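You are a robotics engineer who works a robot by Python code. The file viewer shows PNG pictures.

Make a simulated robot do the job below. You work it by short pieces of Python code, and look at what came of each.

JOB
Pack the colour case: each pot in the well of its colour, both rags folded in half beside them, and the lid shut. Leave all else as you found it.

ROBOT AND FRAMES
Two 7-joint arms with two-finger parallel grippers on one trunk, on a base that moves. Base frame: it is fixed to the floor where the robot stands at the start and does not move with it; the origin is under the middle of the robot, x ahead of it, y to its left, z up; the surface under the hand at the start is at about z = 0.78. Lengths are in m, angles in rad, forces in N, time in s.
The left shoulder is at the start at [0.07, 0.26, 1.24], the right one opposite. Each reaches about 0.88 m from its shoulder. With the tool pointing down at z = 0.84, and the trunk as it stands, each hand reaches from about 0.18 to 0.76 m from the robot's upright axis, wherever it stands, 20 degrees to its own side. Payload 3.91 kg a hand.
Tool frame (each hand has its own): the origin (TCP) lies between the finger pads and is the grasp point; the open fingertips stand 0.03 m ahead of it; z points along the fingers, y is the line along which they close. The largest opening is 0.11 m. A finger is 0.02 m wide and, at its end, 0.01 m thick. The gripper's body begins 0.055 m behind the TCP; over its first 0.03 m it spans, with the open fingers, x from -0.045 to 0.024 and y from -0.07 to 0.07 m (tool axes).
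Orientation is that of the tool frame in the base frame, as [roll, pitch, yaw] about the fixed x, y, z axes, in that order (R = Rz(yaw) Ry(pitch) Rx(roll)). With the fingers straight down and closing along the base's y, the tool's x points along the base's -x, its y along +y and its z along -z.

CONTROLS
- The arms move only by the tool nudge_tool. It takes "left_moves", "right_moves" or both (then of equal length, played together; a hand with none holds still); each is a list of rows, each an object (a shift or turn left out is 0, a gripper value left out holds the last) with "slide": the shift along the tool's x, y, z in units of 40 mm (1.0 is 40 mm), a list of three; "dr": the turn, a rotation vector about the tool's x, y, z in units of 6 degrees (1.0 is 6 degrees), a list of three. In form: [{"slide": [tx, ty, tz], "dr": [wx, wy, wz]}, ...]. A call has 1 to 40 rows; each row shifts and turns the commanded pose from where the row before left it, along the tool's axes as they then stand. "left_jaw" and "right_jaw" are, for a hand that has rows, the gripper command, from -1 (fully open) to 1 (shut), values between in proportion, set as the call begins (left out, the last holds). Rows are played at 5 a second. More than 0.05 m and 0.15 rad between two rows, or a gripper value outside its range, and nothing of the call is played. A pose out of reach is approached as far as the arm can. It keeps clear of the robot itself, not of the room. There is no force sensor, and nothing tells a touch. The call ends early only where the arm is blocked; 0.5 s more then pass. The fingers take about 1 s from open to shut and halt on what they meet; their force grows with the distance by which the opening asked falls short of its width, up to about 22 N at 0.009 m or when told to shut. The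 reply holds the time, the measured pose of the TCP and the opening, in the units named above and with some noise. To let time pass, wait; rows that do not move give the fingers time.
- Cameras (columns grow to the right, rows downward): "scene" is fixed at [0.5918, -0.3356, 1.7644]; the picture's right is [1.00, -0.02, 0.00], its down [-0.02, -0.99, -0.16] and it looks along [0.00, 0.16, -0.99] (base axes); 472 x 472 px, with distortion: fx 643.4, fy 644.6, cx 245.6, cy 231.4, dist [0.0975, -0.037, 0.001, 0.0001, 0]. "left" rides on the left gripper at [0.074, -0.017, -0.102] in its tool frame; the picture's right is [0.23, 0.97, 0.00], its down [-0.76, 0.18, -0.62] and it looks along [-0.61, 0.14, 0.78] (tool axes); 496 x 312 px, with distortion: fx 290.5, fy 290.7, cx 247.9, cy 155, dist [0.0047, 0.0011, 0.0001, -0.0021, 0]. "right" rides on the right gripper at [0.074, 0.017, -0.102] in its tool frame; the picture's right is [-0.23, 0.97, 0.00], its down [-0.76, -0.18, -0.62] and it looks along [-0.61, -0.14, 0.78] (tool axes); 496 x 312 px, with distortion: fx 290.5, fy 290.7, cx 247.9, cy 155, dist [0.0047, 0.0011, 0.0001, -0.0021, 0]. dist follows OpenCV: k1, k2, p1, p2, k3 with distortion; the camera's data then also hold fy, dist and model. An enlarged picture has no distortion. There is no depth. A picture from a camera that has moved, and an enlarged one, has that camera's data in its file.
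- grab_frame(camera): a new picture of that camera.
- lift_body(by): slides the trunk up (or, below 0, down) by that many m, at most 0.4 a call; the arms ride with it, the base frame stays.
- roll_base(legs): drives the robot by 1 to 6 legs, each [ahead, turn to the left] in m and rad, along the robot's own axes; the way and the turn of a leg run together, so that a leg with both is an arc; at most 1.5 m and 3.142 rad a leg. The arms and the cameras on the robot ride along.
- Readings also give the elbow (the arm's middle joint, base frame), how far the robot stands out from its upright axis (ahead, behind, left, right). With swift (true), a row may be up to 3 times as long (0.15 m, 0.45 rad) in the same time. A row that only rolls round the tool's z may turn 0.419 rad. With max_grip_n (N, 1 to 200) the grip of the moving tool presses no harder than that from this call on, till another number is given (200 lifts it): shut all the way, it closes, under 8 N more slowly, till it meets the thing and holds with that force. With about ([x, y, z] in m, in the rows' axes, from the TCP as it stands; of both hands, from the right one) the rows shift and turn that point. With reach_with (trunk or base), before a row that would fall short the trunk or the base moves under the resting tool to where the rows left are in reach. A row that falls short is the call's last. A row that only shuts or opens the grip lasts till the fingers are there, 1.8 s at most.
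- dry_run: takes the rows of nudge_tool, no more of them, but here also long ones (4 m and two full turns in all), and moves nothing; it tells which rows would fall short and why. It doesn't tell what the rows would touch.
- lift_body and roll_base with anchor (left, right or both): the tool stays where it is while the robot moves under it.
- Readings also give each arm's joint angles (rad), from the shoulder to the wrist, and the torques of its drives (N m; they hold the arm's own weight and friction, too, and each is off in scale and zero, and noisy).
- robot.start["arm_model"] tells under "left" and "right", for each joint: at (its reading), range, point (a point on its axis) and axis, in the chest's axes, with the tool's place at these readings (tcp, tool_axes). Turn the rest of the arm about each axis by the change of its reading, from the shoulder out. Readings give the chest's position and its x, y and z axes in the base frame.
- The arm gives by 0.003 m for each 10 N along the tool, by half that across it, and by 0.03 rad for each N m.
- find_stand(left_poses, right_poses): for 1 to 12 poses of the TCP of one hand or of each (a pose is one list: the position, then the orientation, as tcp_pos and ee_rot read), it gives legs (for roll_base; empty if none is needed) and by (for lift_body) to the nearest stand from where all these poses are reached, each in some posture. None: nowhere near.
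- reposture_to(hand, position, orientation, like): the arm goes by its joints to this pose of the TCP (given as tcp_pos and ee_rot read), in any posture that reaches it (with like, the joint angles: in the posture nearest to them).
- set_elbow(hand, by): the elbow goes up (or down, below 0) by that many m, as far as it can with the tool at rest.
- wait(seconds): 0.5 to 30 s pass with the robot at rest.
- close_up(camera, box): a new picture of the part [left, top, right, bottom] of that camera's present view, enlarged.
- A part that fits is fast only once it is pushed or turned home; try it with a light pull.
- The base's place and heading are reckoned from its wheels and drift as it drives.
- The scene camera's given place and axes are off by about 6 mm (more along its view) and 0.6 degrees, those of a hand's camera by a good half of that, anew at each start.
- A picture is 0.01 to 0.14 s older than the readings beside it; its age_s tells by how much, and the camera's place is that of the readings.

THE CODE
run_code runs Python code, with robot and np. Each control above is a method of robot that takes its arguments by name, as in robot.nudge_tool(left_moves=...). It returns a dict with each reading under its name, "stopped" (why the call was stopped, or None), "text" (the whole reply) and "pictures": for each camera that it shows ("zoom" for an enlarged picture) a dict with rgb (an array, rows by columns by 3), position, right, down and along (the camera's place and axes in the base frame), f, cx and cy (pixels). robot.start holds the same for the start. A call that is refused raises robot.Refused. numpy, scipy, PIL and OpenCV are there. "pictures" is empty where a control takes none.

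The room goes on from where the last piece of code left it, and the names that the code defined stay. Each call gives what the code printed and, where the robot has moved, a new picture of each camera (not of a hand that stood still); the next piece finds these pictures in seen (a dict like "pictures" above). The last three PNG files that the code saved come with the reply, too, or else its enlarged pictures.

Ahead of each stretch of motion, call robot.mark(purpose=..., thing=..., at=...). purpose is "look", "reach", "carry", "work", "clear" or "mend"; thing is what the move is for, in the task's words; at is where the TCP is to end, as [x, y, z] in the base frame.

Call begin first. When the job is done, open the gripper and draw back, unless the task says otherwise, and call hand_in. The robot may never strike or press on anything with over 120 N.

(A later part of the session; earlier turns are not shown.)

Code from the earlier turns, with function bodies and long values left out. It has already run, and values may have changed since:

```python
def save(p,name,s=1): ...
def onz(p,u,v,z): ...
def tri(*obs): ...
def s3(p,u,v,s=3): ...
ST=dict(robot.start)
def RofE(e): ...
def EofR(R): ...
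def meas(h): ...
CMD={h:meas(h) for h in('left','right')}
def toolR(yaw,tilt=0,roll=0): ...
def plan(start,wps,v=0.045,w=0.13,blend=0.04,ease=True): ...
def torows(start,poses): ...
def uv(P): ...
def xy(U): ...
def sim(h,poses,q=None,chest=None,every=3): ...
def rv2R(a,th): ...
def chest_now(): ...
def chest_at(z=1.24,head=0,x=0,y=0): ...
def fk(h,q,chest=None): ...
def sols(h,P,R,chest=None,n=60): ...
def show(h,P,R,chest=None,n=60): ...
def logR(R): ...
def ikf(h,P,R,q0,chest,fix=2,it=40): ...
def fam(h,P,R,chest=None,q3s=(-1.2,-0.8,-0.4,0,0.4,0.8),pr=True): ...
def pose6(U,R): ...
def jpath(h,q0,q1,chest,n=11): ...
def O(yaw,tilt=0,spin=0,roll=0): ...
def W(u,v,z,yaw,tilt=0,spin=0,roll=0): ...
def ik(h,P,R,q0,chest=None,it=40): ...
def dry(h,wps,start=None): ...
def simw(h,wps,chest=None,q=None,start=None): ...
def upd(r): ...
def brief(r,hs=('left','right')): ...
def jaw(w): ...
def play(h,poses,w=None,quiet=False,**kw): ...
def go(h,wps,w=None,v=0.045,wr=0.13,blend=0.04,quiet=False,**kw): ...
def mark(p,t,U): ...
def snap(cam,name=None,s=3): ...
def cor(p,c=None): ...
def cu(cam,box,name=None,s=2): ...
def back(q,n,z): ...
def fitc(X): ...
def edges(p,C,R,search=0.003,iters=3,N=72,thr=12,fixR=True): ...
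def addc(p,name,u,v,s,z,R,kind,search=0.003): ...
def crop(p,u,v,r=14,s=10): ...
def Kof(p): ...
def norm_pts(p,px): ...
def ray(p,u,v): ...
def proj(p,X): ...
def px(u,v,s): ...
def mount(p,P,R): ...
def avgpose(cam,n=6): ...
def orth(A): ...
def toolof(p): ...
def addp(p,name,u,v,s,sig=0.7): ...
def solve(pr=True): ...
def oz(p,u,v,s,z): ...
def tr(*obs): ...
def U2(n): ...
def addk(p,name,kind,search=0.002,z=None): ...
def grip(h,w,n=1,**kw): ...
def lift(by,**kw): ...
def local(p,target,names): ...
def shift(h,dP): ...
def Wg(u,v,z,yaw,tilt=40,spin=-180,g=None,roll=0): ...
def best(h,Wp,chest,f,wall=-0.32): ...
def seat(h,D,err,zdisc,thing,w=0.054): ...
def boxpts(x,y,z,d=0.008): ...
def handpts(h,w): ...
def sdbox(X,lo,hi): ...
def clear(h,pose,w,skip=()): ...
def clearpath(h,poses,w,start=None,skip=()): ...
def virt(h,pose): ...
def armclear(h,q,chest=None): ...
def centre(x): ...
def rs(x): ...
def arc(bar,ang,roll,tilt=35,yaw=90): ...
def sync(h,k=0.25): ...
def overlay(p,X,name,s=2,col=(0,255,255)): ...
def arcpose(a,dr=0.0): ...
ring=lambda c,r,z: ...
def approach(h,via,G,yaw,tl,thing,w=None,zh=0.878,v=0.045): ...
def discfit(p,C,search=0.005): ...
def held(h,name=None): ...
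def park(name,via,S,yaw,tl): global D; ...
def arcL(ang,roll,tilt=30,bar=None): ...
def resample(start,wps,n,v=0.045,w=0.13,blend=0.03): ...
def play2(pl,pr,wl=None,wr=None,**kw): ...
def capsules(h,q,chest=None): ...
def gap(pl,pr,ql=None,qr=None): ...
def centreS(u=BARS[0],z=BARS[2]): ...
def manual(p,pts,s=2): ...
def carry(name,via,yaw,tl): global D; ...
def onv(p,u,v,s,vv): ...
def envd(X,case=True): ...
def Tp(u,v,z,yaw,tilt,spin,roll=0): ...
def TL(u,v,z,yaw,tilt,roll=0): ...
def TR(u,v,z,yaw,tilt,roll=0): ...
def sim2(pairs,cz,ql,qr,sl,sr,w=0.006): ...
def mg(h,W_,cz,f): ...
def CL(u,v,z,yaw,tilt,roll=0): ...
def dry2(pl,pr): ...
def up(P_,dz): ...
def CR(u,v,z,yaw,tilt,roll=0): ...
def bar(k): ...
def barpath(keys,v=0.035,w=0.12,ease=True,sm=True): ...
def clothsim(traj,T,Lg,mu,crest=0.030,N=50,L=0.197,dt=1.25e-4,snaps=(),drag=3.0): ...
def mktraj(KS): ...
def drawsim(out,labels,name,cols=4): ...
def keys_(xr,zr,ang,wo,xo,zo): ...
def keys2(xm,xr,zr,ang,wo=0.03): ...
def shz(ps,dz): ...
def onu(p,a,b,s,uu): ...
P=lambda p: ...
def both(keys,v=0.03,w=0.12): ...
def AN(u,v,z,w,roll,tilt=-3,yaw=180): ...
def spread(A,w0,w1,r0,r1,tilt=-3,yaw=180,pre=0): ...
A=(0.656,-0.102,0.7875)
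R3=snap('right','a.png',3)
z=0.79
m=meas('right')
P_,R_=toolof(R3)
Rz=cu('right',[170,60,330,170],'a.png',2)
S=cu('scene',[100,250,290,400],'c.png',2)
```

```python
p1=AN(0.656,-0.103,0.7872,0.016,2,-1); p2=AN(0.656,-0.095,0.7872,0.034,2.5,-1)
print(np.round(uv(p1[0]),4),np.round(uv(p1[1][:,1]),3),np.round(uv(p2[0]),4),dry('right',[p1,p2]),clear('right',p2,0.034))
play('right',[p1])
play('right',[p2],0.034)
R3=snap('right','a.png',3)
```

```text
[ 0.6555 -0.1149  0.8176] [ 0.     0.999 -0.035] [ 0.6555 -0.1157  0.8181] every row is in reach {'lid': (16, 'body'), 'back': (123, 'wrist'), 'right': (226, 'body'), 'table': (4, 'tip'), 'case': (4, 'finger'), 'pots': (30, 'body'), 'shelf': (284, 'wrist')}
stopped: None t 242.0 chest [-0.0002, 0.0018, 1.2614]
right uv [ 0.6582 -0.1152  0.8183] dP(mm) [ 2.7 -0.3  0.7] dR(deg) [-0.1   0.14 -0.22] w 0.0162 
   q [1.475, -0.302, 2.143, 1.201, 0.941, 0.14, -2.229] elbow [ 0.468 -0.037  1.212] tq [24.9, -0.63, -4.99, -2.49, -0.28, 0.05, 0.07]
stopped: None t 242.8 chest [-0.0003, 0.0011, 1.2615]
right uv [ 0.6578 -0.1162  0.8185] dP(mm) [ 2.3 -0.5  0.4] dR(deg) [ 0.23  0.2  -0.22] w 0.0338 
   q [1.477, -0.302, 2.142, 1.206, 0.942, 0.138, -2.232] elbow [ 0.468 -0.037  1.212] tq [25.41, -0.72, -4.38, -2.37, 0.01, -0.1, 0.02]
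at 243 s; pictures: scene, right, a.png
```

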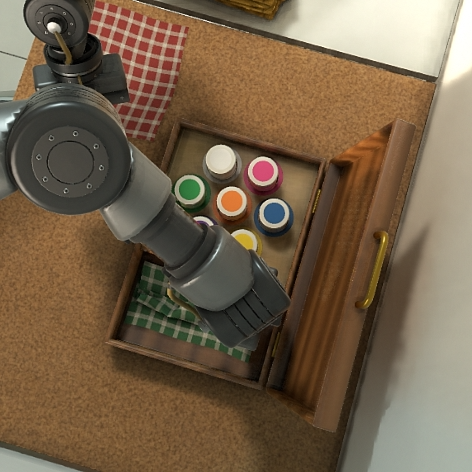

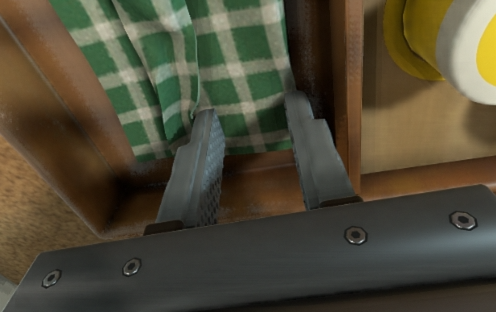

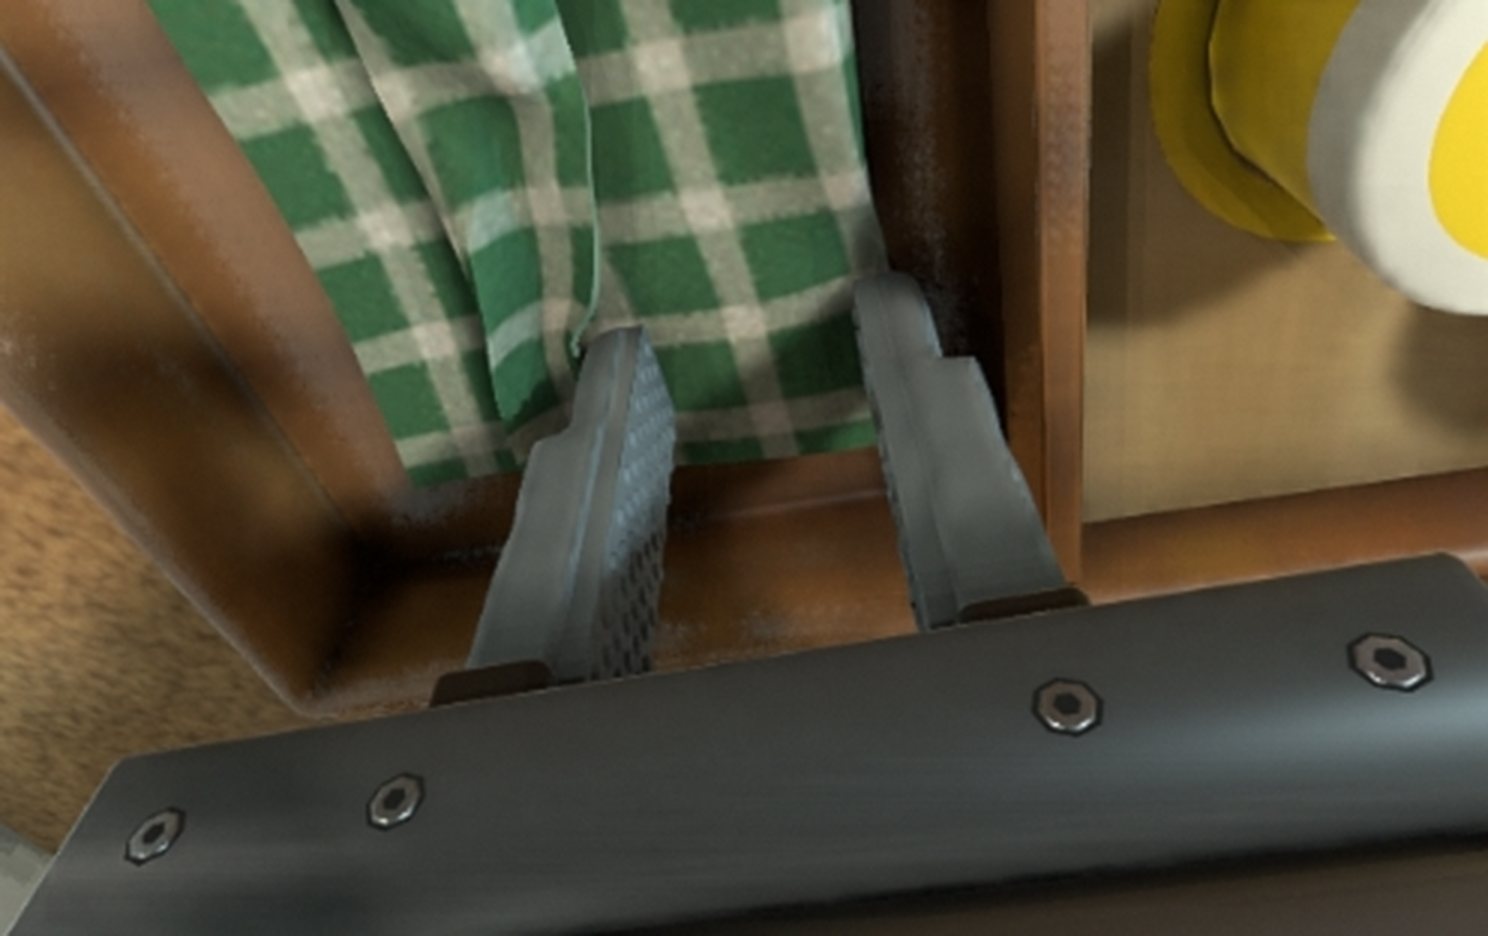

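```python
def spread(A,w0,w1,r0,r1,tilt=-1,yaw=180,n=2,A1=None):
    A=np.array(A); A1=A if A1 is None else np.array(A1)
    ps=[AN(*(A+(A1-A)*s),w0+(w1-w0)*s,r0+(r1-r0)*s,tilt,yaw) for s in np.linspace(0,1,n+1)[1:]]
    t=dry('right',ps); assert t.startswith('every'),t
    return play('right',ps,w1)
A=(0.656,-0.096,0.7872)
spread(A,0.034,0.054,2.5,6)
R3=snap('right','a.png',3)
```

```text
stopped: None t 243.7 chest [0.0012, -0.0001, 1.2623]
right uv [ 0.6565 -0.1259  0.8195] dP(mm) [ 1.1 -1.2 -0.9] dR(deg) [0.29 0.19 0.01] w 0.0543 
   q [1.484, -0.316, 2.149, 1.223, 0.897, 0.185, -2.244] elbow [ 0.466 -0.027  1.213] tq [25.58, -0.39, -4.95, -2.39, -0.18, 0.2, 0.08]
at 244 s; pictures: scene, right, a.png
```

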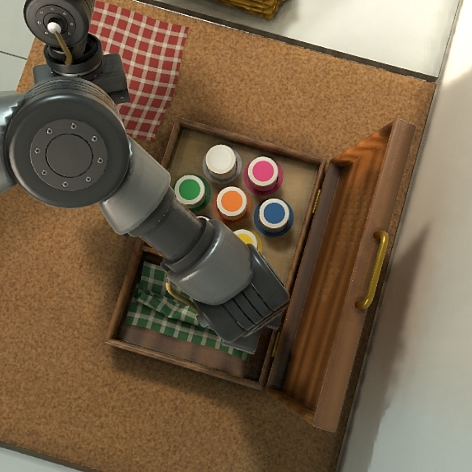

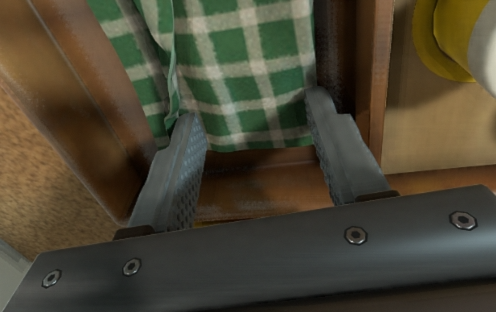

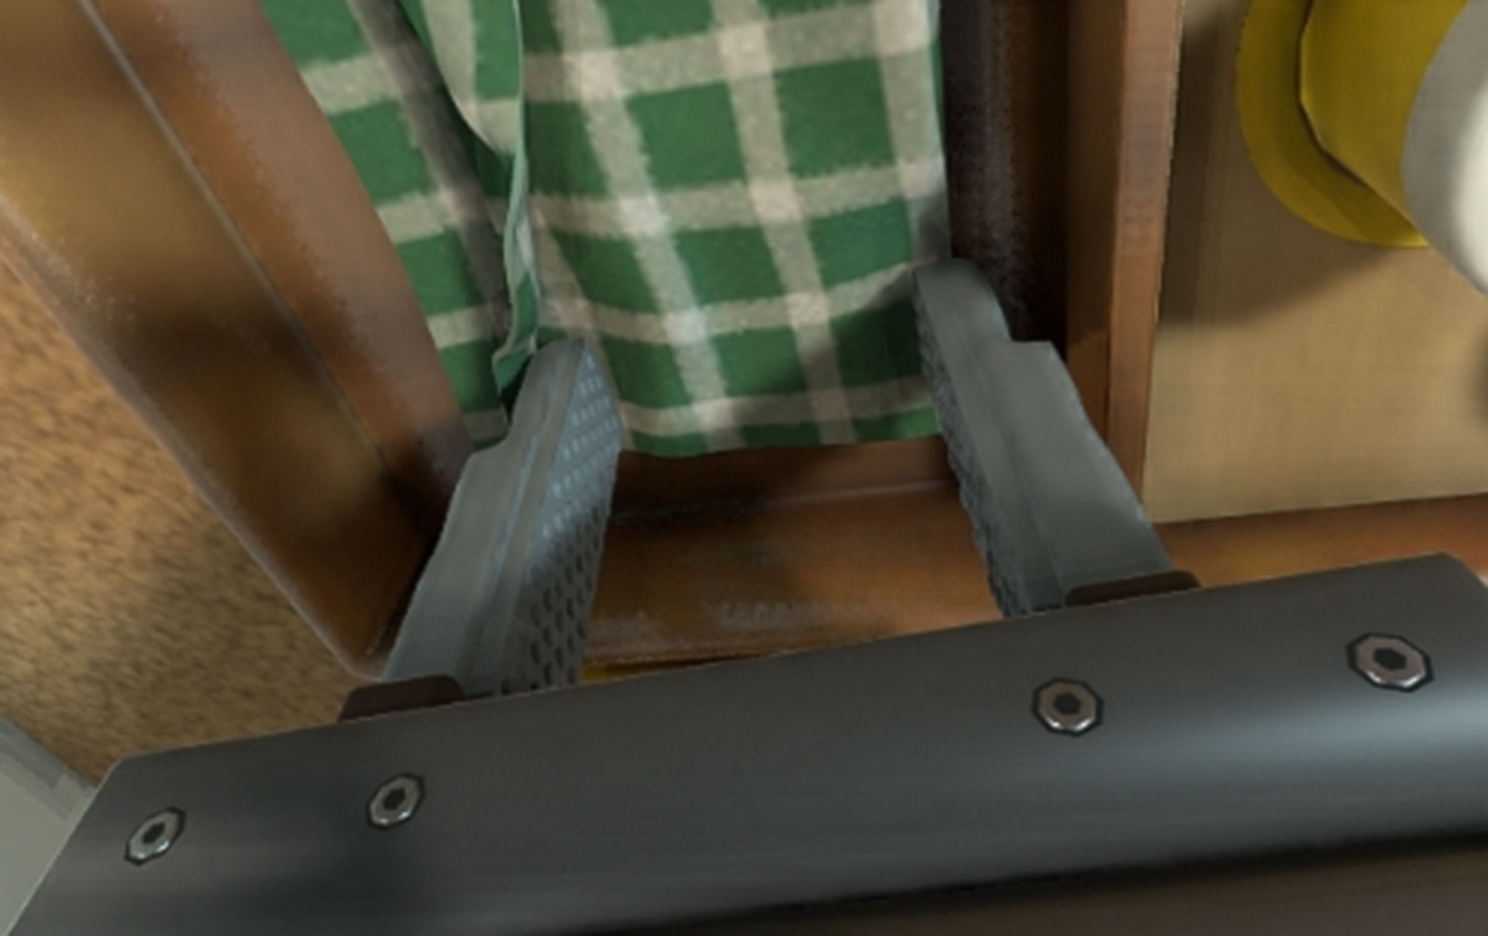

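```python
spread(A,0.054,0.074,6,1.5,A1=(0.656,-0.096,0.7868))
R3=snap('right','a.png',3)
S=cu('scene',[100,250,290,400],'c.png',2)
```

```text
stopped: None t 244.7 chest [0.001, -0.0005, 1.2623]
right uv [ 0.6565 -0.1374  0.818 ] dP(mm) [ 1.  -0.2  0.1] dR(deg) [ 0.26 -0.15 -0.03] w 0.0739 
   q [1.487, -0.271, 2.157, 1.248, 0.935, 0.106, -2.304] elbow [ 0.476 -0.042  1.216] tq [24.46, -0.62, -4.48, -1.56, -0.16, 0.34, -0.02]
at 245 s; pictures: scene, right, a.png, c.png
```

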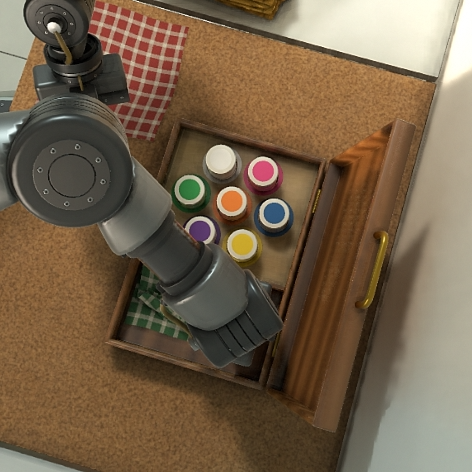

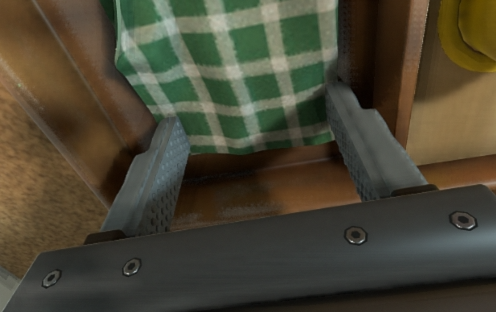

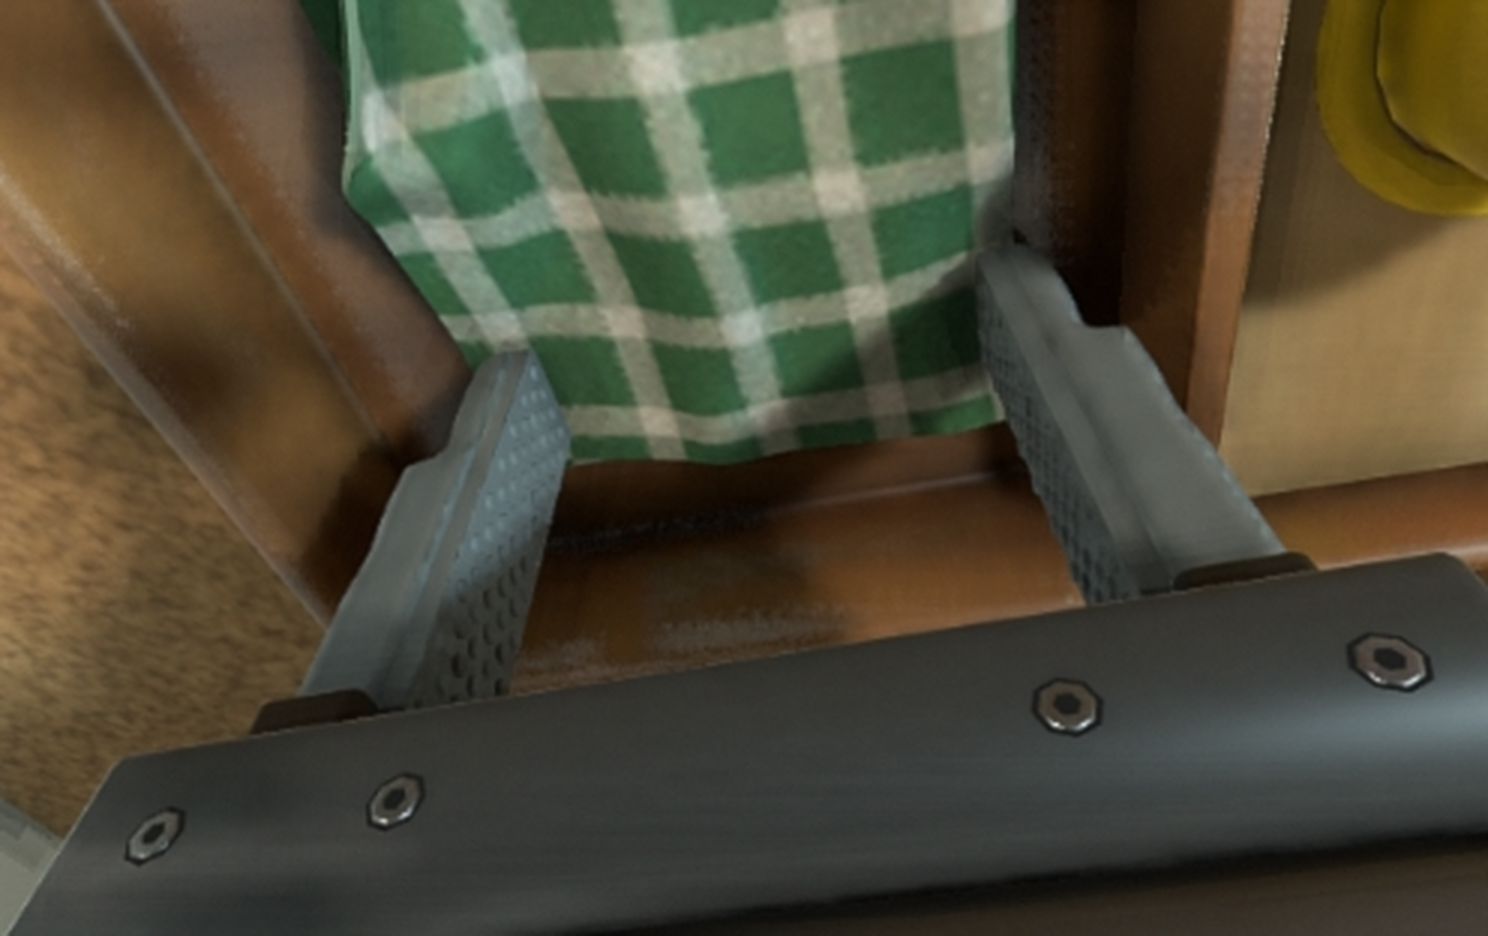

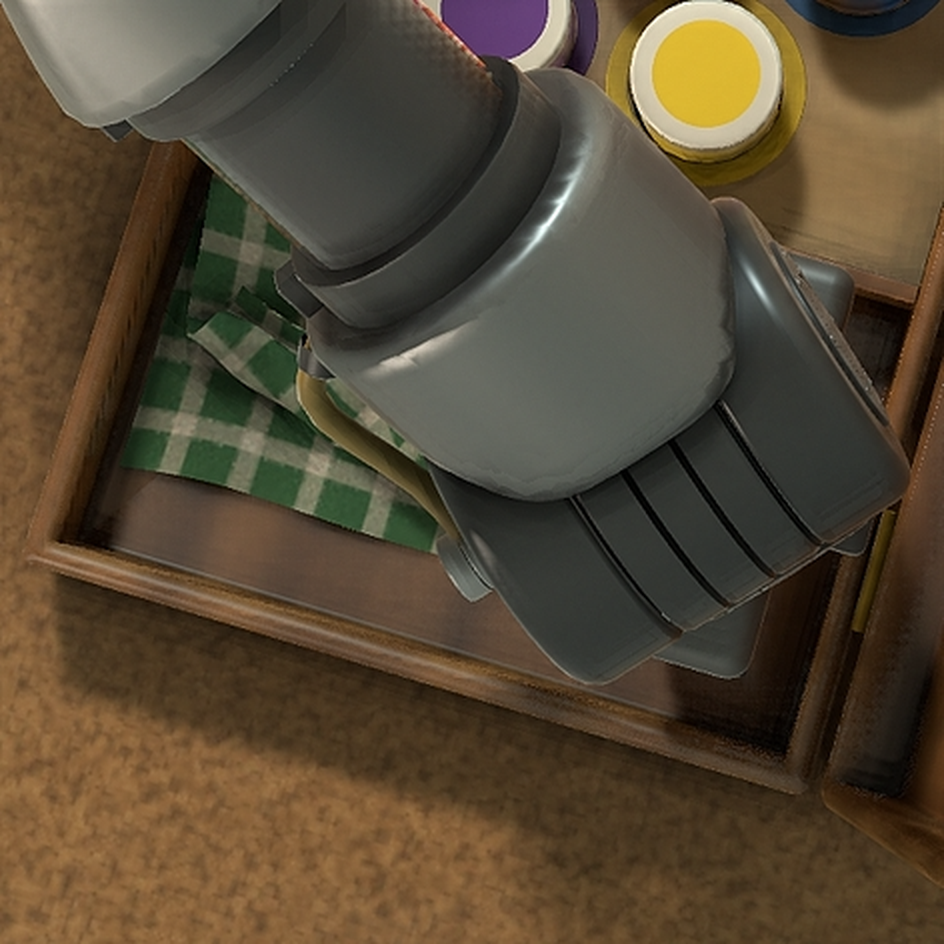

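```python
print([j['range'] for j in robot.start['arm_model']['right']['joints']] if 'joints' in robot.start['arm_model']['right'] else robot.start['arm_model']['right'].keys())
q0=np.array(ST['right_joint angles'])
for cz in (1.26,1.32,1.38):
  ch=chest_at(cz)
  for u in (0.59,0.55,0.505):
    for tilt in (0,6,12):
        q=q0.copy(); em=0
        tgt=AN(u,-0.098,0.787,0.01,2,tilt)
        for P,R in plan(CMD['right'],[tgt],ease=False): q,e=ik('right',P,R,q,ch)
        print(cz,u,tilt,np.round(q,2),'%.4f'%e)
```

```text
dict_keys(['at', 'range', 'point', 'axis', 'slides', 'tcp', 'tool_axes'])
1.26 0.59 0 [ 1.59 -0.4   2.35  1.54  0.78  0.06 -2.42] 0.0000
1.26 0.59 6 [ 1.51 -0.38  2.18  1.4   0.99  0.14 -2.3 ] 0.0000
1.26 0.59 12 [ 1.5  -0.31  2.21  1.26  1.06  0.28 -2.25] 0.0000
1.26 0.55 0 [ 1.66 -0.4   2.52  1.71  0.63 -0.   -2.53] 0.0000
1.26 0.55 6 [ 1.6  -0.4   2.38  1.6   0.81  0.11 -2.46] 0.0000
1.26 0.55 12 [ 1.5  -0.4   2.19  1.46  1.05  0.18 -2.33] 0.0000
1.26 0.505 0 [ 1.68 -0.4   2.57  1.85  0.62 -0.11 -2.6 ] 0.0112
1.26 0.505 6 [ 1.68 -0.4   2.55  1.78  0.66  0.03 -2.56] 0.0000
1.26 0.505 12 [ 1.62 -0.4   2.44  1.68  0.81  0.16 -2.5 ] 0.0000
1.32 0.59 0 [ 1.39 -0.4   2.2   1.37  0.83 -0.01 -2.27] 0.0000
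1.32 0.59 6 [ 1.39 -0.33  2.21  1.24  0.91  0.14 -2.24] 0.0000
1.32 0.59 12 [ 1.37 -0.24  2.25  1.08  0.99  0.29 -2.19] 0.0000
1.32 0.55 0 [ 1.49 -0.4   2.43  1.56  0.65 -0.04 -2.42] 0.0001
1.32 0.55 6 [ 1.41 -0.4   2.26  1.43  0.86  0.05 -2.33] 0.0000
1.32 0.55 12 [ 1.39 -0.34  2.23  1.3   0.97  0.17 -2.26] 0.0000
1.32 0.505 0 [ 1.53 -0.4   2.57  1.72  0.55 -0.13 -2.51] 0.0036
1.32 0.505 6 [ 1.51 -0.4   2.49  1.63  0.66 -0.   -2.47] 0.0000
1.32 0.505 12 [ 1.44 -0.4   2.35  1.51  0.86  0.1  -2.39] 0.0000
1.38 0.59 0 [ 1.26 -0.33  2.23  1.17  0.75  0.02 -2.2 ] 0.0000
1.38 0.59 6 [ 1.26 -0.25  2.25  1.02  0.83  0.18 -2.17] 0.0000
1.38 0.59 12 [ 1.23 -0.15  2.31  0.82  0.92  0.36 -2.11] 0.0000
1.38 0.55 0 [ 1.29 -0.4   2.29  1.36  0.69 -0.07 -2.28] 0.0000
1.38 0.55 6 [ 1.27 -0.35  2.24  1.23  0.82  0.05 -2.23] 0.0000
1.38 0.55 12 [ 1.26 -0.27  2.26  1.08  0.9   0.2  -2.19] 0.0000
1.38 0.505 0 [ 1.37 -0.4   2.52  1.54  0.52 -0.14 -2.41] 0.0000
1.38 0.505 6 [ 1.32 -0.4   2.37  1.44  0.7  -0.03 -2.34] 0.0000
1.38 0.505 12 [ 1.26 -0.37  2.25  1.3   0.88  0.07 -2.25] 0.0000
at 245 s; pictures: none, as the robot has not moved
```

```python
for u in (0.58,0.55,0.53,0.505):
    for tilt,yaw in ((0,180),(6,180),(12,180),(18,180),(6,170),(6,190)):
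        w=[up(CMD['right'],0.015),AN(u,-0.098,0.80,0.01,2,tilt,yaw),AN(u,-0.098,0.787,0.01,2,tilt,yaw),AN(u,-0.098,0.787,0.05,5,tilt,yaw),AN(u,-0.098,0.787,0.074,1.5,tilt,yaw)]
        print(u,tilt,yaw,dry('right',w)[:230])
```

```text
0.58 0 180 every row is in reach
0.58 6 180 every row is in reach
0.58 12 180 every row is in reach
0.58 18 180 every row is in reach
0.58 6 170 every row is in reach
0.58 6 190 every row is in reach
0.55 0 180 every row is in reach
0.55 6 180 every row is in reach
0.55 12 180 every row is in reach
0.55 18 180 every row is in reach
0.55 6 170 every row is in reach
0.55 6 190 every row is in reach
0.53 0 180 every row is in reach
0.53 6 180 every row is in reach
0.53 12 180 every row is in reach
0.53 18 180 every row is in reach
0.53 6 170 every row is in reach
0.53 6 190 every row is in reach
0.505 0 180 right hand would fall short: row 2, 3, 4 (row 2: joint 2, 3 at its end (1 is at the shoulder); short by 0.014 m and 0.0 rad; another posture of the arm reaches the last pose; with reach_with the robot looks for a place from which 
0.505 6 180 every row is in reach
0.505 12 180 every row is in reach
0.505 18 180 every row is in reach
0.505 6 170 every row is in reach
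0.505 6 190 every row is in reach
at 245 s; pictures: scene
```

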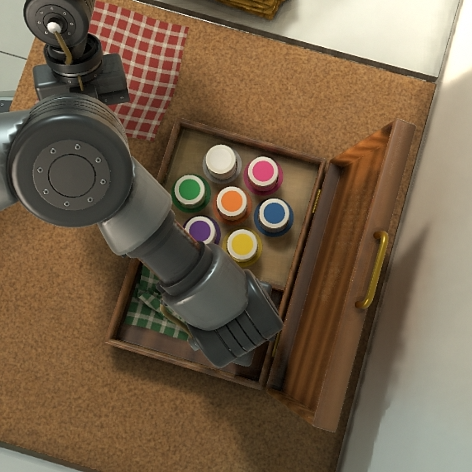

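```python
w=[AN(0.656,-0.097,0.80,0.074,1.5,-1),AN(0.645,-0.098,0.826,0.074,1,0),AN(0.53,-0.098,0.828,0.074,0,6)]
ps=plan(CMD['right'],w,v=0.03,w=0.12,blend=0.015)
print(len(ps),dry('right',ps),clearpath('right',ps,0.074),gap([CMD['left']]*len(ps),ps)[0])
mark('mend','green rag',[0.53,-0.14,0.858])
play('right',ps)
R3=snap('right','a.png',3)
S=cu('scene',[100,250,290,400],'c.png',2)
```

```text
7 every row is in reach {'lid': (18, 'body', 0), 'back': (123, 'wrist', 0), 'right': (195, 'wrist', 5), 'table': (10, 'tip', 0), 'case': (7, 'finger', 0), 'pots': (35, 'finger', 1), 'shelf': (191, 'body', 6)} [0.16 0.16 0.15 0.14 0.13 0.14 0.14]
stopped: None t 246.7 chest [0.0005, 0.0001, 1.2713]
right uv [ 0.5345 -0.1399  0.8567] dP(mm) [ 1.4  0.1 -1.1] dR(deg) [-0.09  0.07  0.  ] w 0.074 
   q [1.613, -0.414, 2.251, 1.765, 0.965, 0.01, -2.578] elbow [0.445 0.004 1.27 ] tq [23.83, -0.39, -5.12, -1.15, 0.2, 0.14, 0.06]
at 247 s; pictures: scene, right, a.png, c.png
```

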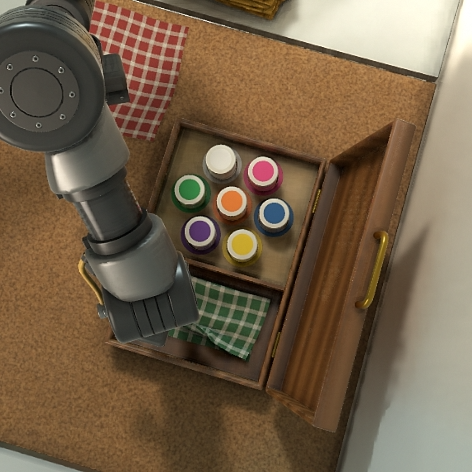

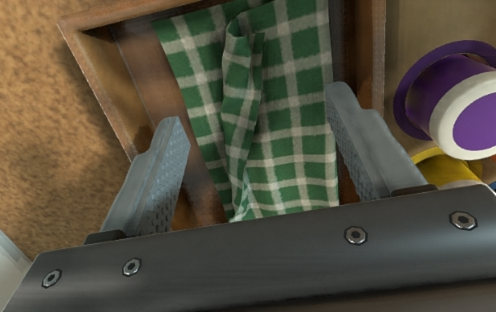

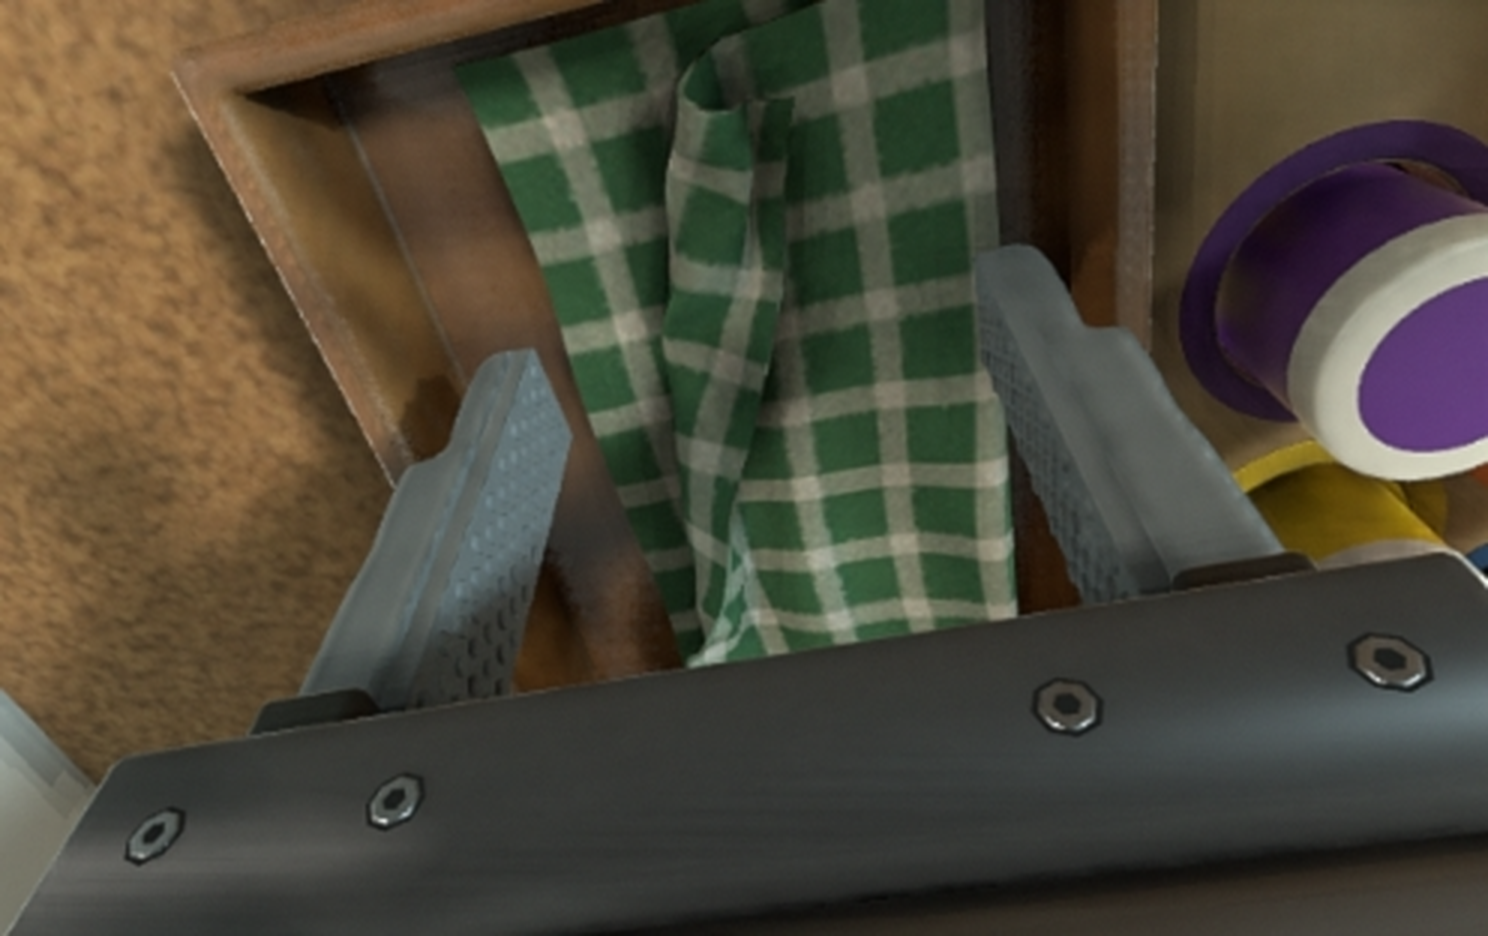

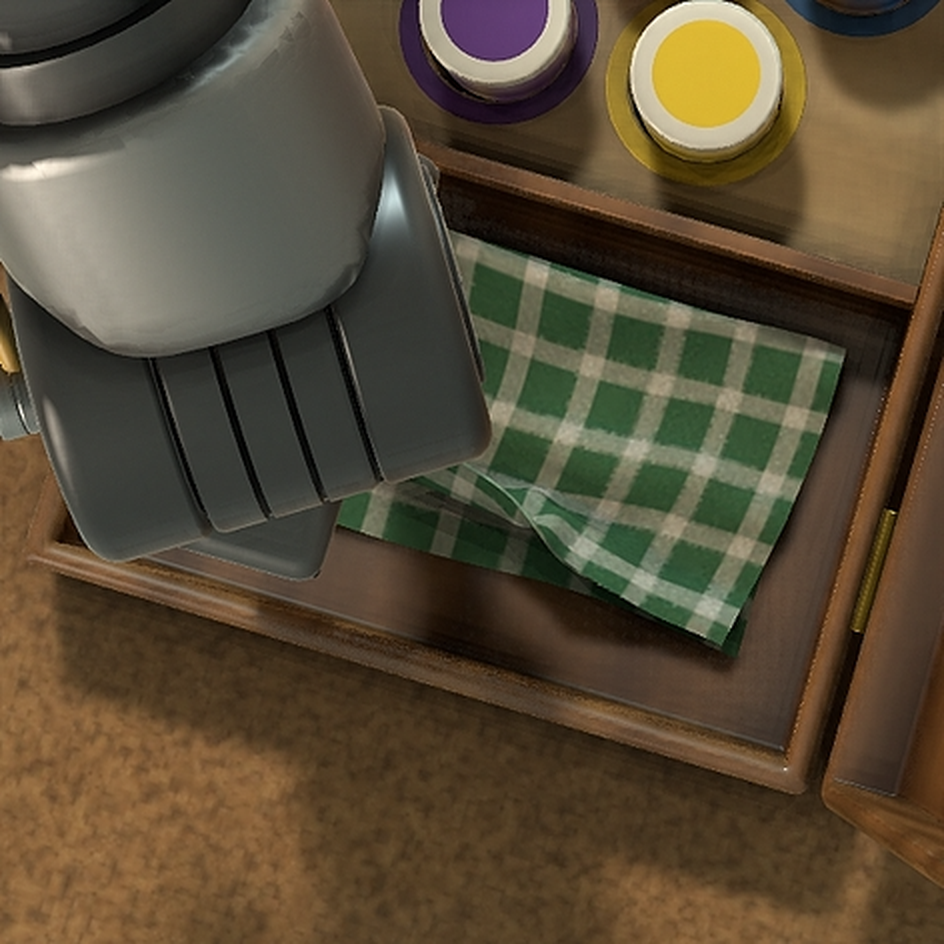

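```python
for z in (0.792,0.797,0.802):
    print(z,'hem edge',oz(R3,793,100,3,z),oz(R3,787,200,3,z),oz(R3,782,290,3,z),oz(R3,765,385,3,z),'roll left',oz(R3,680,90,3,z),oz(R3,665,340,3,z))
z=0.79
print('apex',oz(R3,985,5,3,z),oz(R3,998,230,3,z),oz(R3,1015,600,3,z),'free',oz(R3,457,68,3,z),oz(R3,560,340,3,z),oz(R3,680,650,3,z))
Rz=cu('right',[190,0,350,140],'a.png',2)
```

```text
0.792 hem edge [ 0.4989 -0.1273  0.792 ] [ 0.5171 -0.1322  0.792 ] [ 0.5354 -0.1371  0.792 ] [ 0.5568 -0.1454  0.792 ] roll left [ 0.4925 -0.1477  0.792 ] [ 0.5412 -0.1646  0.792 ]
0.797 hem edge [ 0.4981 -0.1273  0.797 ] [ 0.5157 -0.132   0.797 ] [ 0.5335 -0.1367  0.797 ] [ 0.5542 -0.1449  0.797 ] roll left [ 0.4918 -0.1471  0.797 ] [ 0.5391 -0.1635  0.797 ]
0.802 hem edge [ 0.4972 -0.1272  0.802 ] [ 0.5143 -0.1318  0.802 ] [ 0.5316 -0.1364  0.802 ] [ 0.5517 -0.1443  0.802 ] roll left [ 0.4911 -0.1464  0.802 ] [ 0.537  -0.1624  0.802 ]
apex [ 0.4913 -0.0904  0.79  ] [ 0.5332 -0.0912  0.79  ] [ 0.6353 -0.0942  0.79  ] free [ 0.4797 -0.1879  0.79  ] [ 0.5369 -0.1879  0.79  ] [ 0.6343 -0.1869  0.79  ]
at 247 s; pictures: a.png
```

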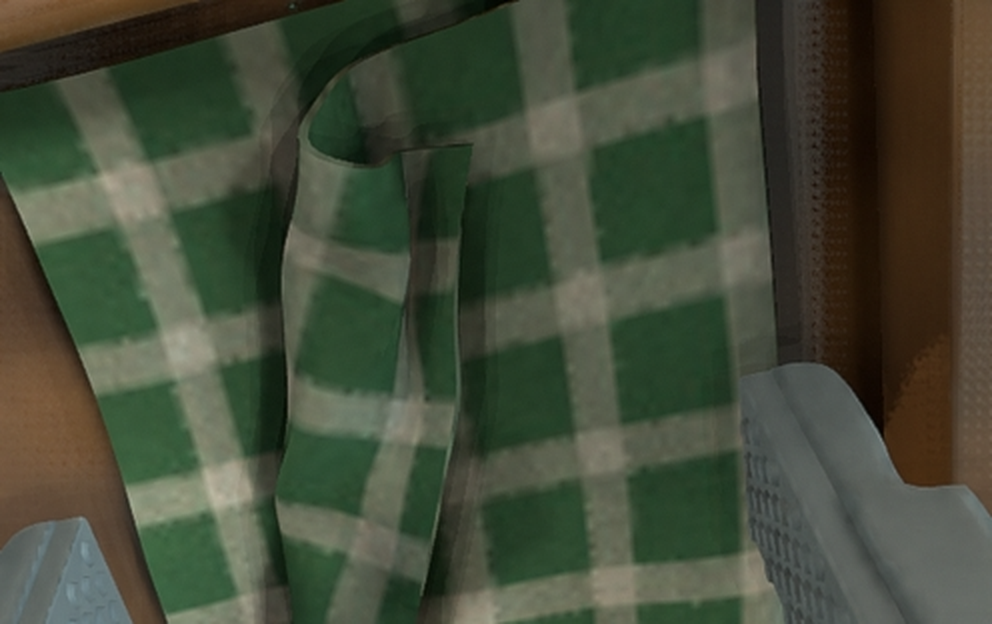

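```python
A=(0.513,-0.100,0.7880); T=5
e=AN(*A,0.008,2.5,T)
Pm=uv(CMD['right'][0]); Pe=uv(e[0])
def mid(u,v,z): return (xy([u,v,z]),e[1])
ps=[mid(Pm[0]-0.003,Pm[1],Pm[2]),mid(Pm[0]-0.008,Pm[1]+0.002,Pm[2]),mid(Pm[0]-0.013,Pm[1]+0.008,Pm[2]-0.001),mid(Pe[0],Pm[1]+0.018,Pm[2]-0.003),mid(Pe[0],Pe[1]-0.003,Pm[2]-0.009),mid(Pe[0],Pe[1],Pe[2]+0.018),mid(Pe[0],Pe[1],Pe[2]+0.008),mid(Pe[0],Pe[1],Pe[2]+0.002),e]
print(Pm,Pe,dry('right',ps),clear('right',e,0.008))
mark('mend','green rag',[0.513,-0.135,0.818])
play('right',ps,0.008)
R3=snap('right','a.png',2)
```

```text
[ 0.5331 -0.14    0.8578] [ 0.5156 -0.1077  0.8182] every row is in reach {'lid': (143, 'wrist'), 'back': (243, 'wrist'), 'right': (234, 'body'), 'table': (4, 'tip'), 'case': (9, 'finger'), 'pots': (26, 'body'), 'shelf': (213, 'wrist')}
stopped: None t 249.2 chest [0.0005, -0.0003, 1.2706]
right uv [ 0.5157 -0.1079  0.8186] dP(mm) [ 0.1 -0.2  0.4] dR(deg) [ 0.24 -0.13 -0.1 ] w 0.0016 
   q [1.653, -0.401, 2.534, 1.751, 0.654, 0.024, -2.538] elbow [0.444 0.007 1.274] tq [21.89, -0.46, -3.42, -1.17, -0.14, -0.06, 0.06]
at 250 s; pictures: scene, right, a.png
```

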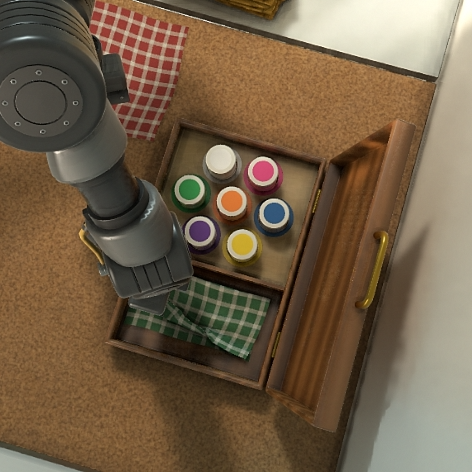

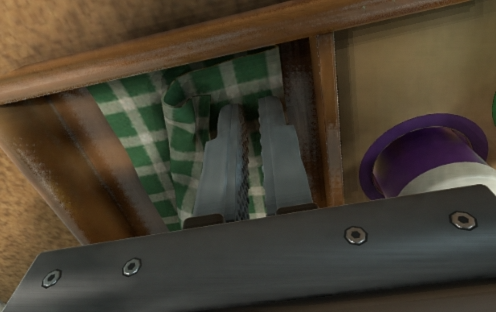

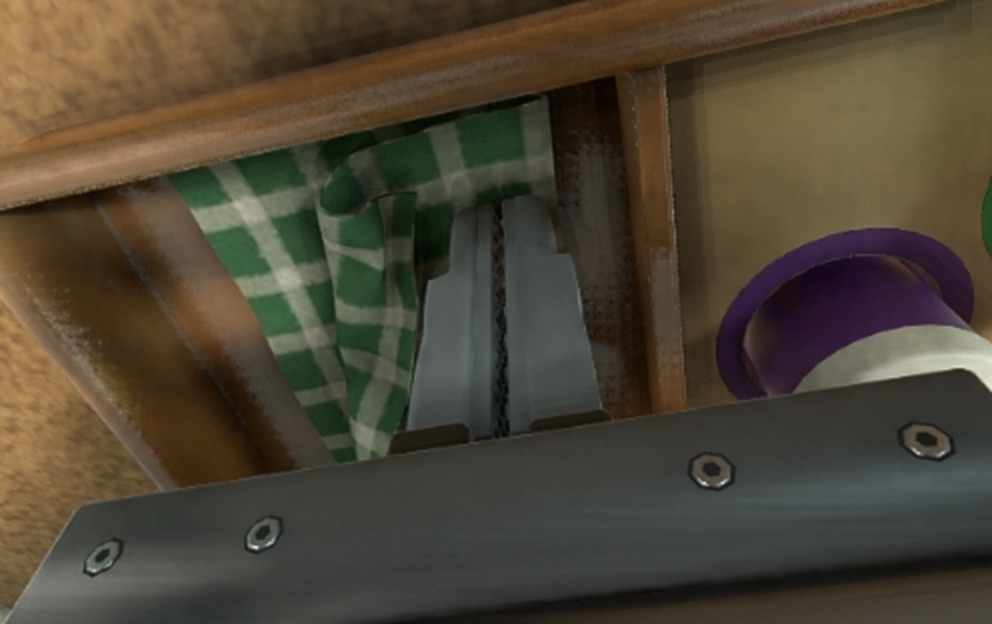

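```python
spread(A,0.008,0.038,2.5,4,tilt=T,n=3)
Ra=snap('right','a.png',2)
spread(A,0.038,0.058,4,4,tilt=T,n=2)
R3=snap('right','b.png',3)
```

```text
stopped: None t 250.6 chest [0.0006, -0.0004, 1.2706]
right uv [ 0.5156 -0.122   0.8203] dP(mm) [ 0.  -0.1  0.8] dR(deg) [ 0.26  0.05 -0.08] w 0.0373 
   q [1.648, -0.398, 2.512, 1.765, 0.653, 0.026, -2.552] elbow [0.448 0.004 1.272] tq [22.83, -0.77, -4.11, -1.16, -0.2, 0.02, 0.08]
stopped: None t 251.3 chest [0.0006, -0.0007, 1.2706]
right uv [ 0.5167 -0.1333  0.8211] dP(mm) [ 1.1 -1.5  0.9] dR(deg) [ 0.26  0.05 -0.14] w 0.0574 
   q [1.644, -0.382, 2.499, 1.777, 0.663, 0.014, -2.576] elbow [0.45  0.002 1.273] tq [22.15, -0.13, -3.89, -1.05, -0.07, 0.05, -0.02]
at 251 s; pictures: scene, right, a.png, b.png
```

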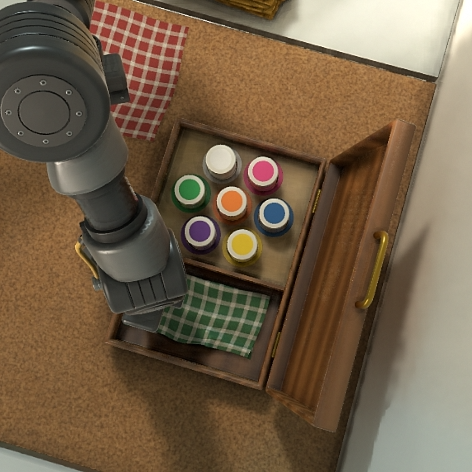

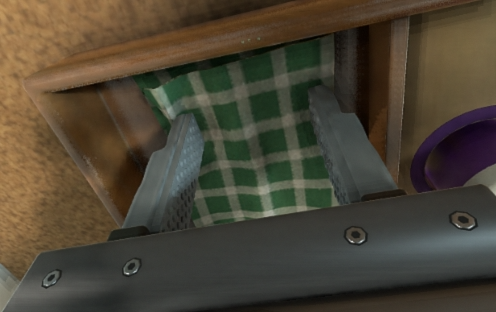

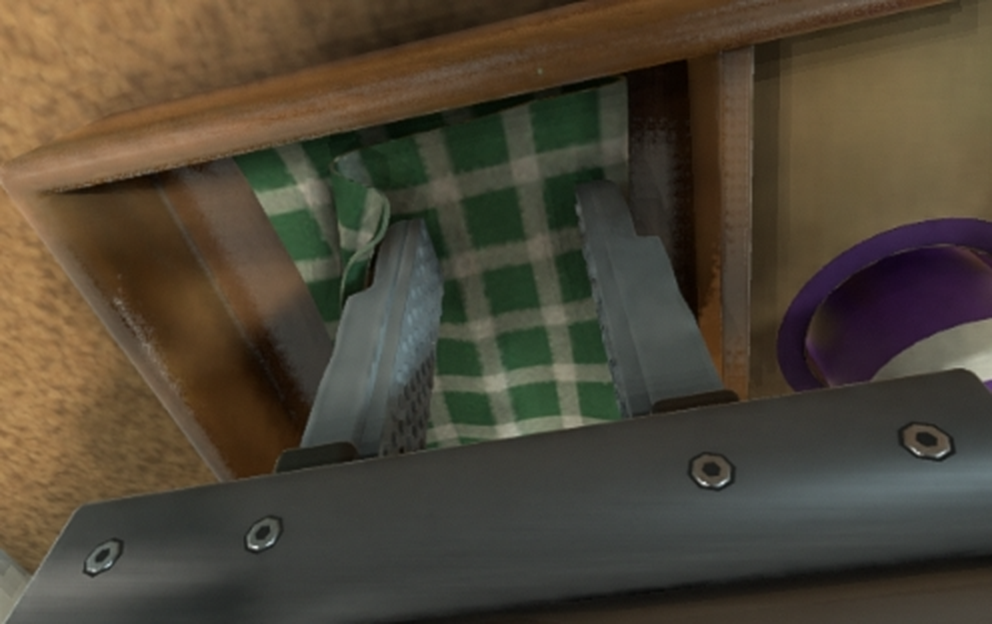

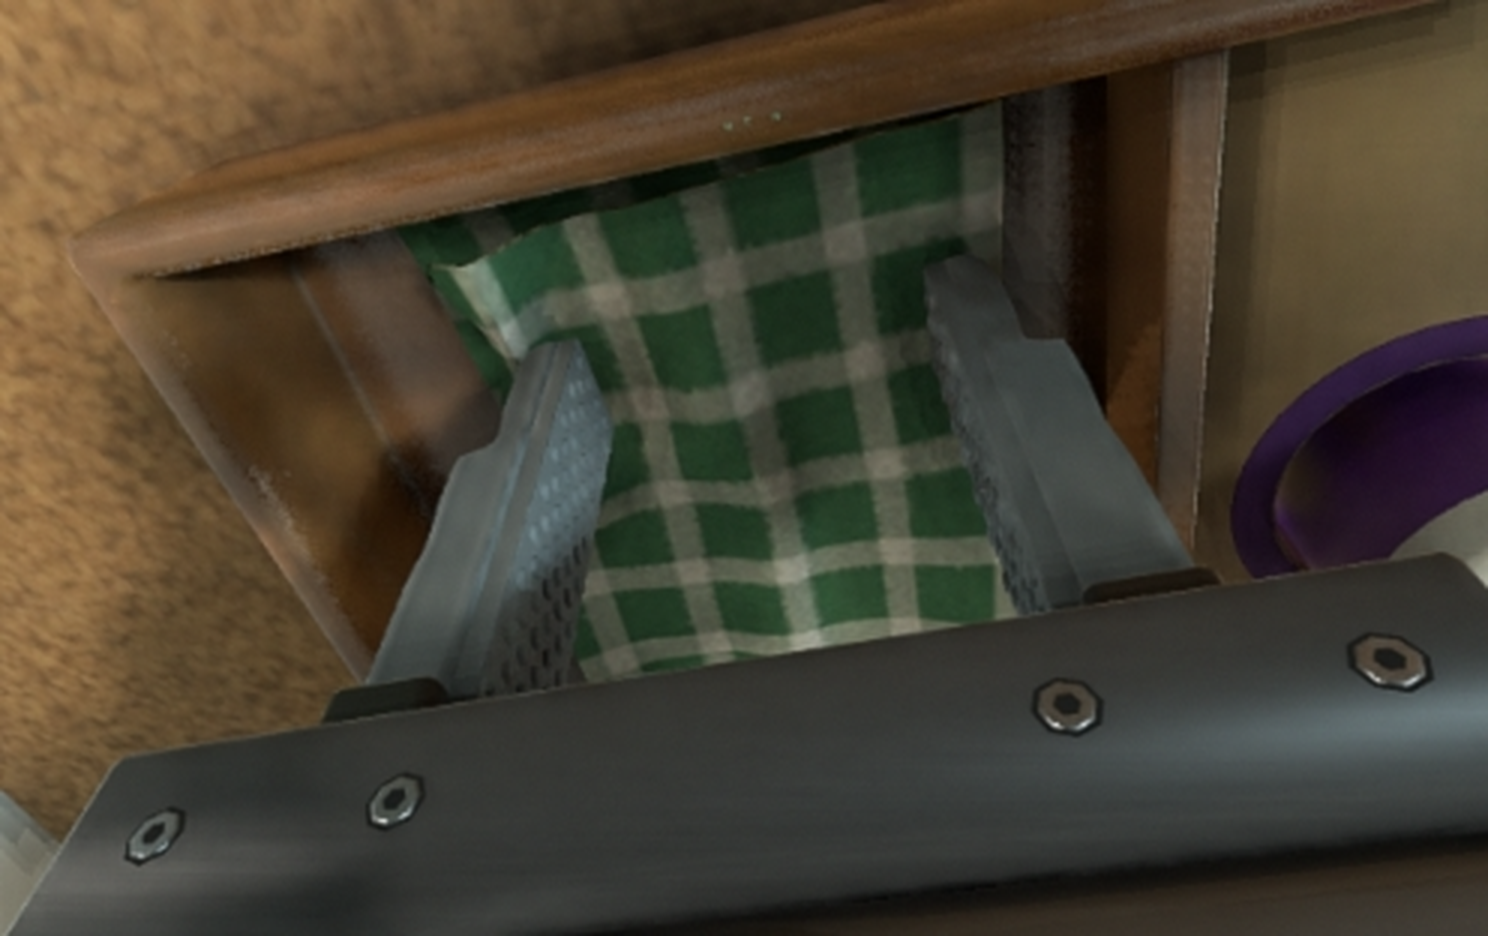

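```python
spread(A,0.058,0.072,4,0.7,tilt=T,n=2)
wr=[AN(0.513,-0.101,0.80,0.072,0.7,T),TR(0.505,-0.15,0.85,180,6,-6),TR(0.47,-0.17,0.875,165,8,-10)]
wl=[CL(0.345,0.10,0.85,-82,26,-2),CL(0.337,0.118,0.815,-90,25)]
pr=plan(CMD['right'],wr,v=0.03,w=0.12,blend=0.015); pl=resample(CMD['left'],wl,len(pr),0.045,0.13)
print(len(pr),len(pl),dry2(pl,pr),clearpath('right',pr,0.072),clearpath('left',pl,0.09),gap(pl,pr)[0])
```

```text
stopped: None t 252.2 chest [0.0006, -0.0004, 1.2706]
right uv [ 0.5176 -0.1416  0.82  ] dP(mm) [ 2.  -1.   1.6] dR(deg) [ 0.1   0.21 -0.01] w 0.0716 
   q [1.637, -0.332, 2.492, 1.78, 0.707, -0.017, -2.635] elbow [ 0.458 -0.019  1.27 ] tq [21.49, -0.67, -3.47, -1.2, -0.13, -0.1, 0.06]
6 6 every row is in reach {'lid': (145, 'wrist', 0), 'back': (243, 'wrist', 0), 'right': (121, 'wrist', 5), 'table': (11, 'tip', 0), 'case': (11, 'finger', 0), 'pots': (40, 'finger', 0), 'shelf': (102, 'wrist', 5)} {'lid': (273, 'tip', 0), 'back': (395, 'body', 0), 'right': (412, 'tip', 0), 'table': (32, 'tip', 5), 'case': (57, 'tip', 0), 'pots': (75, 'tip', 0), 'shelf': (367, 'body', 0)} [0.15 0.18 0.2  0.22 0.24 0.25]
at 252 s; pictures: scene, right
```

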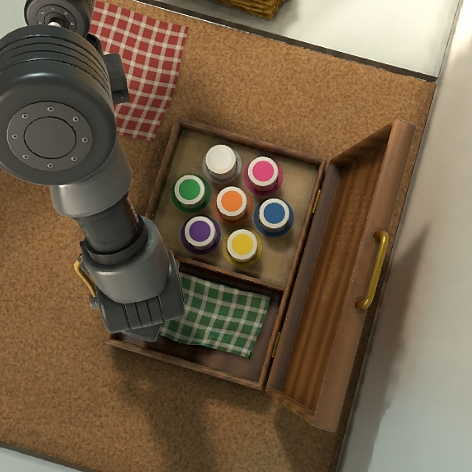

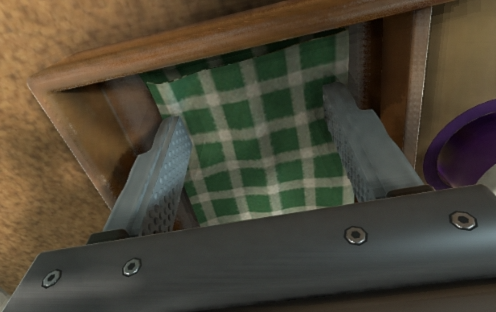

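```python
wl=[CL(0.345,0.10,0.85,-82,26,-2),CL(0.337,0.118,0.815,-90,25)]
drag=[CL(0.337,0.115,0.779,-90,25),CL(0.348,-0.02,0.779,-90,33),CL(0.362,-0.19,0.779,-90,46)]
for Rw in [TR(0.52,-0.17,0.86,180,6,-8),TR(0.53,-0.19,0.87,170,6,-12),TR(0.52,-0.22,0.87,150,6,-12),TR(0.56,-0.19,0.87,180,6,-15)]:
    wr=[AN(0.513,-0.101,0.80,0.072,0.7,T),TR(0.515,-0.145,0.84,180,6,-4),Rw]
    pr=plan(CMD['right'],wr,v=0.03,w=0.12,blend=0.015); pl=resample(CMD['left'],wl,len(pr),0.045,0.13)
    g,ql,qr=gap(pl,pr)
    pd=plan(wl[-1],drag,v=0.04)
    g2,ql2,_=gap(pd,[Rw]*len(pd),ql,qr)
    print(np.round(uv(Rw[0]),3),g.min(),g2,dry2(pl+pd,pr+[Rw]*len(pd))[:200])
```

```text
Traceback (most recent call last):
  File "code196", line 9, in <module>
    print(np.round(uv(Rw[0]),3),g.min(),g2,dry2(pl+pd,pr+[Rw]*len(pd))[:200])
                                           ~~~~^^^^^^^^^^^^^^^^^^^^^^^
  File "code85", line 2, in dry2
    def dry2(pl,pr): return robot.dry_run(left_moves=torows(CMD['left'],pl),right_moves=torows(CMD['right'],pr))['text']
                            ~~~~~~~~~~~~~^^^^^^^^^^^^^^^^^^^^^^^^^^^^^^^^^^^^^^^^^^^^^^^^^^^^^^^^^^^^^^^^^^^^^^^
Refused: give rows for one hand, or as many for the one as for the other
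at 252 s; pictures: none, as the robot has not moved
```

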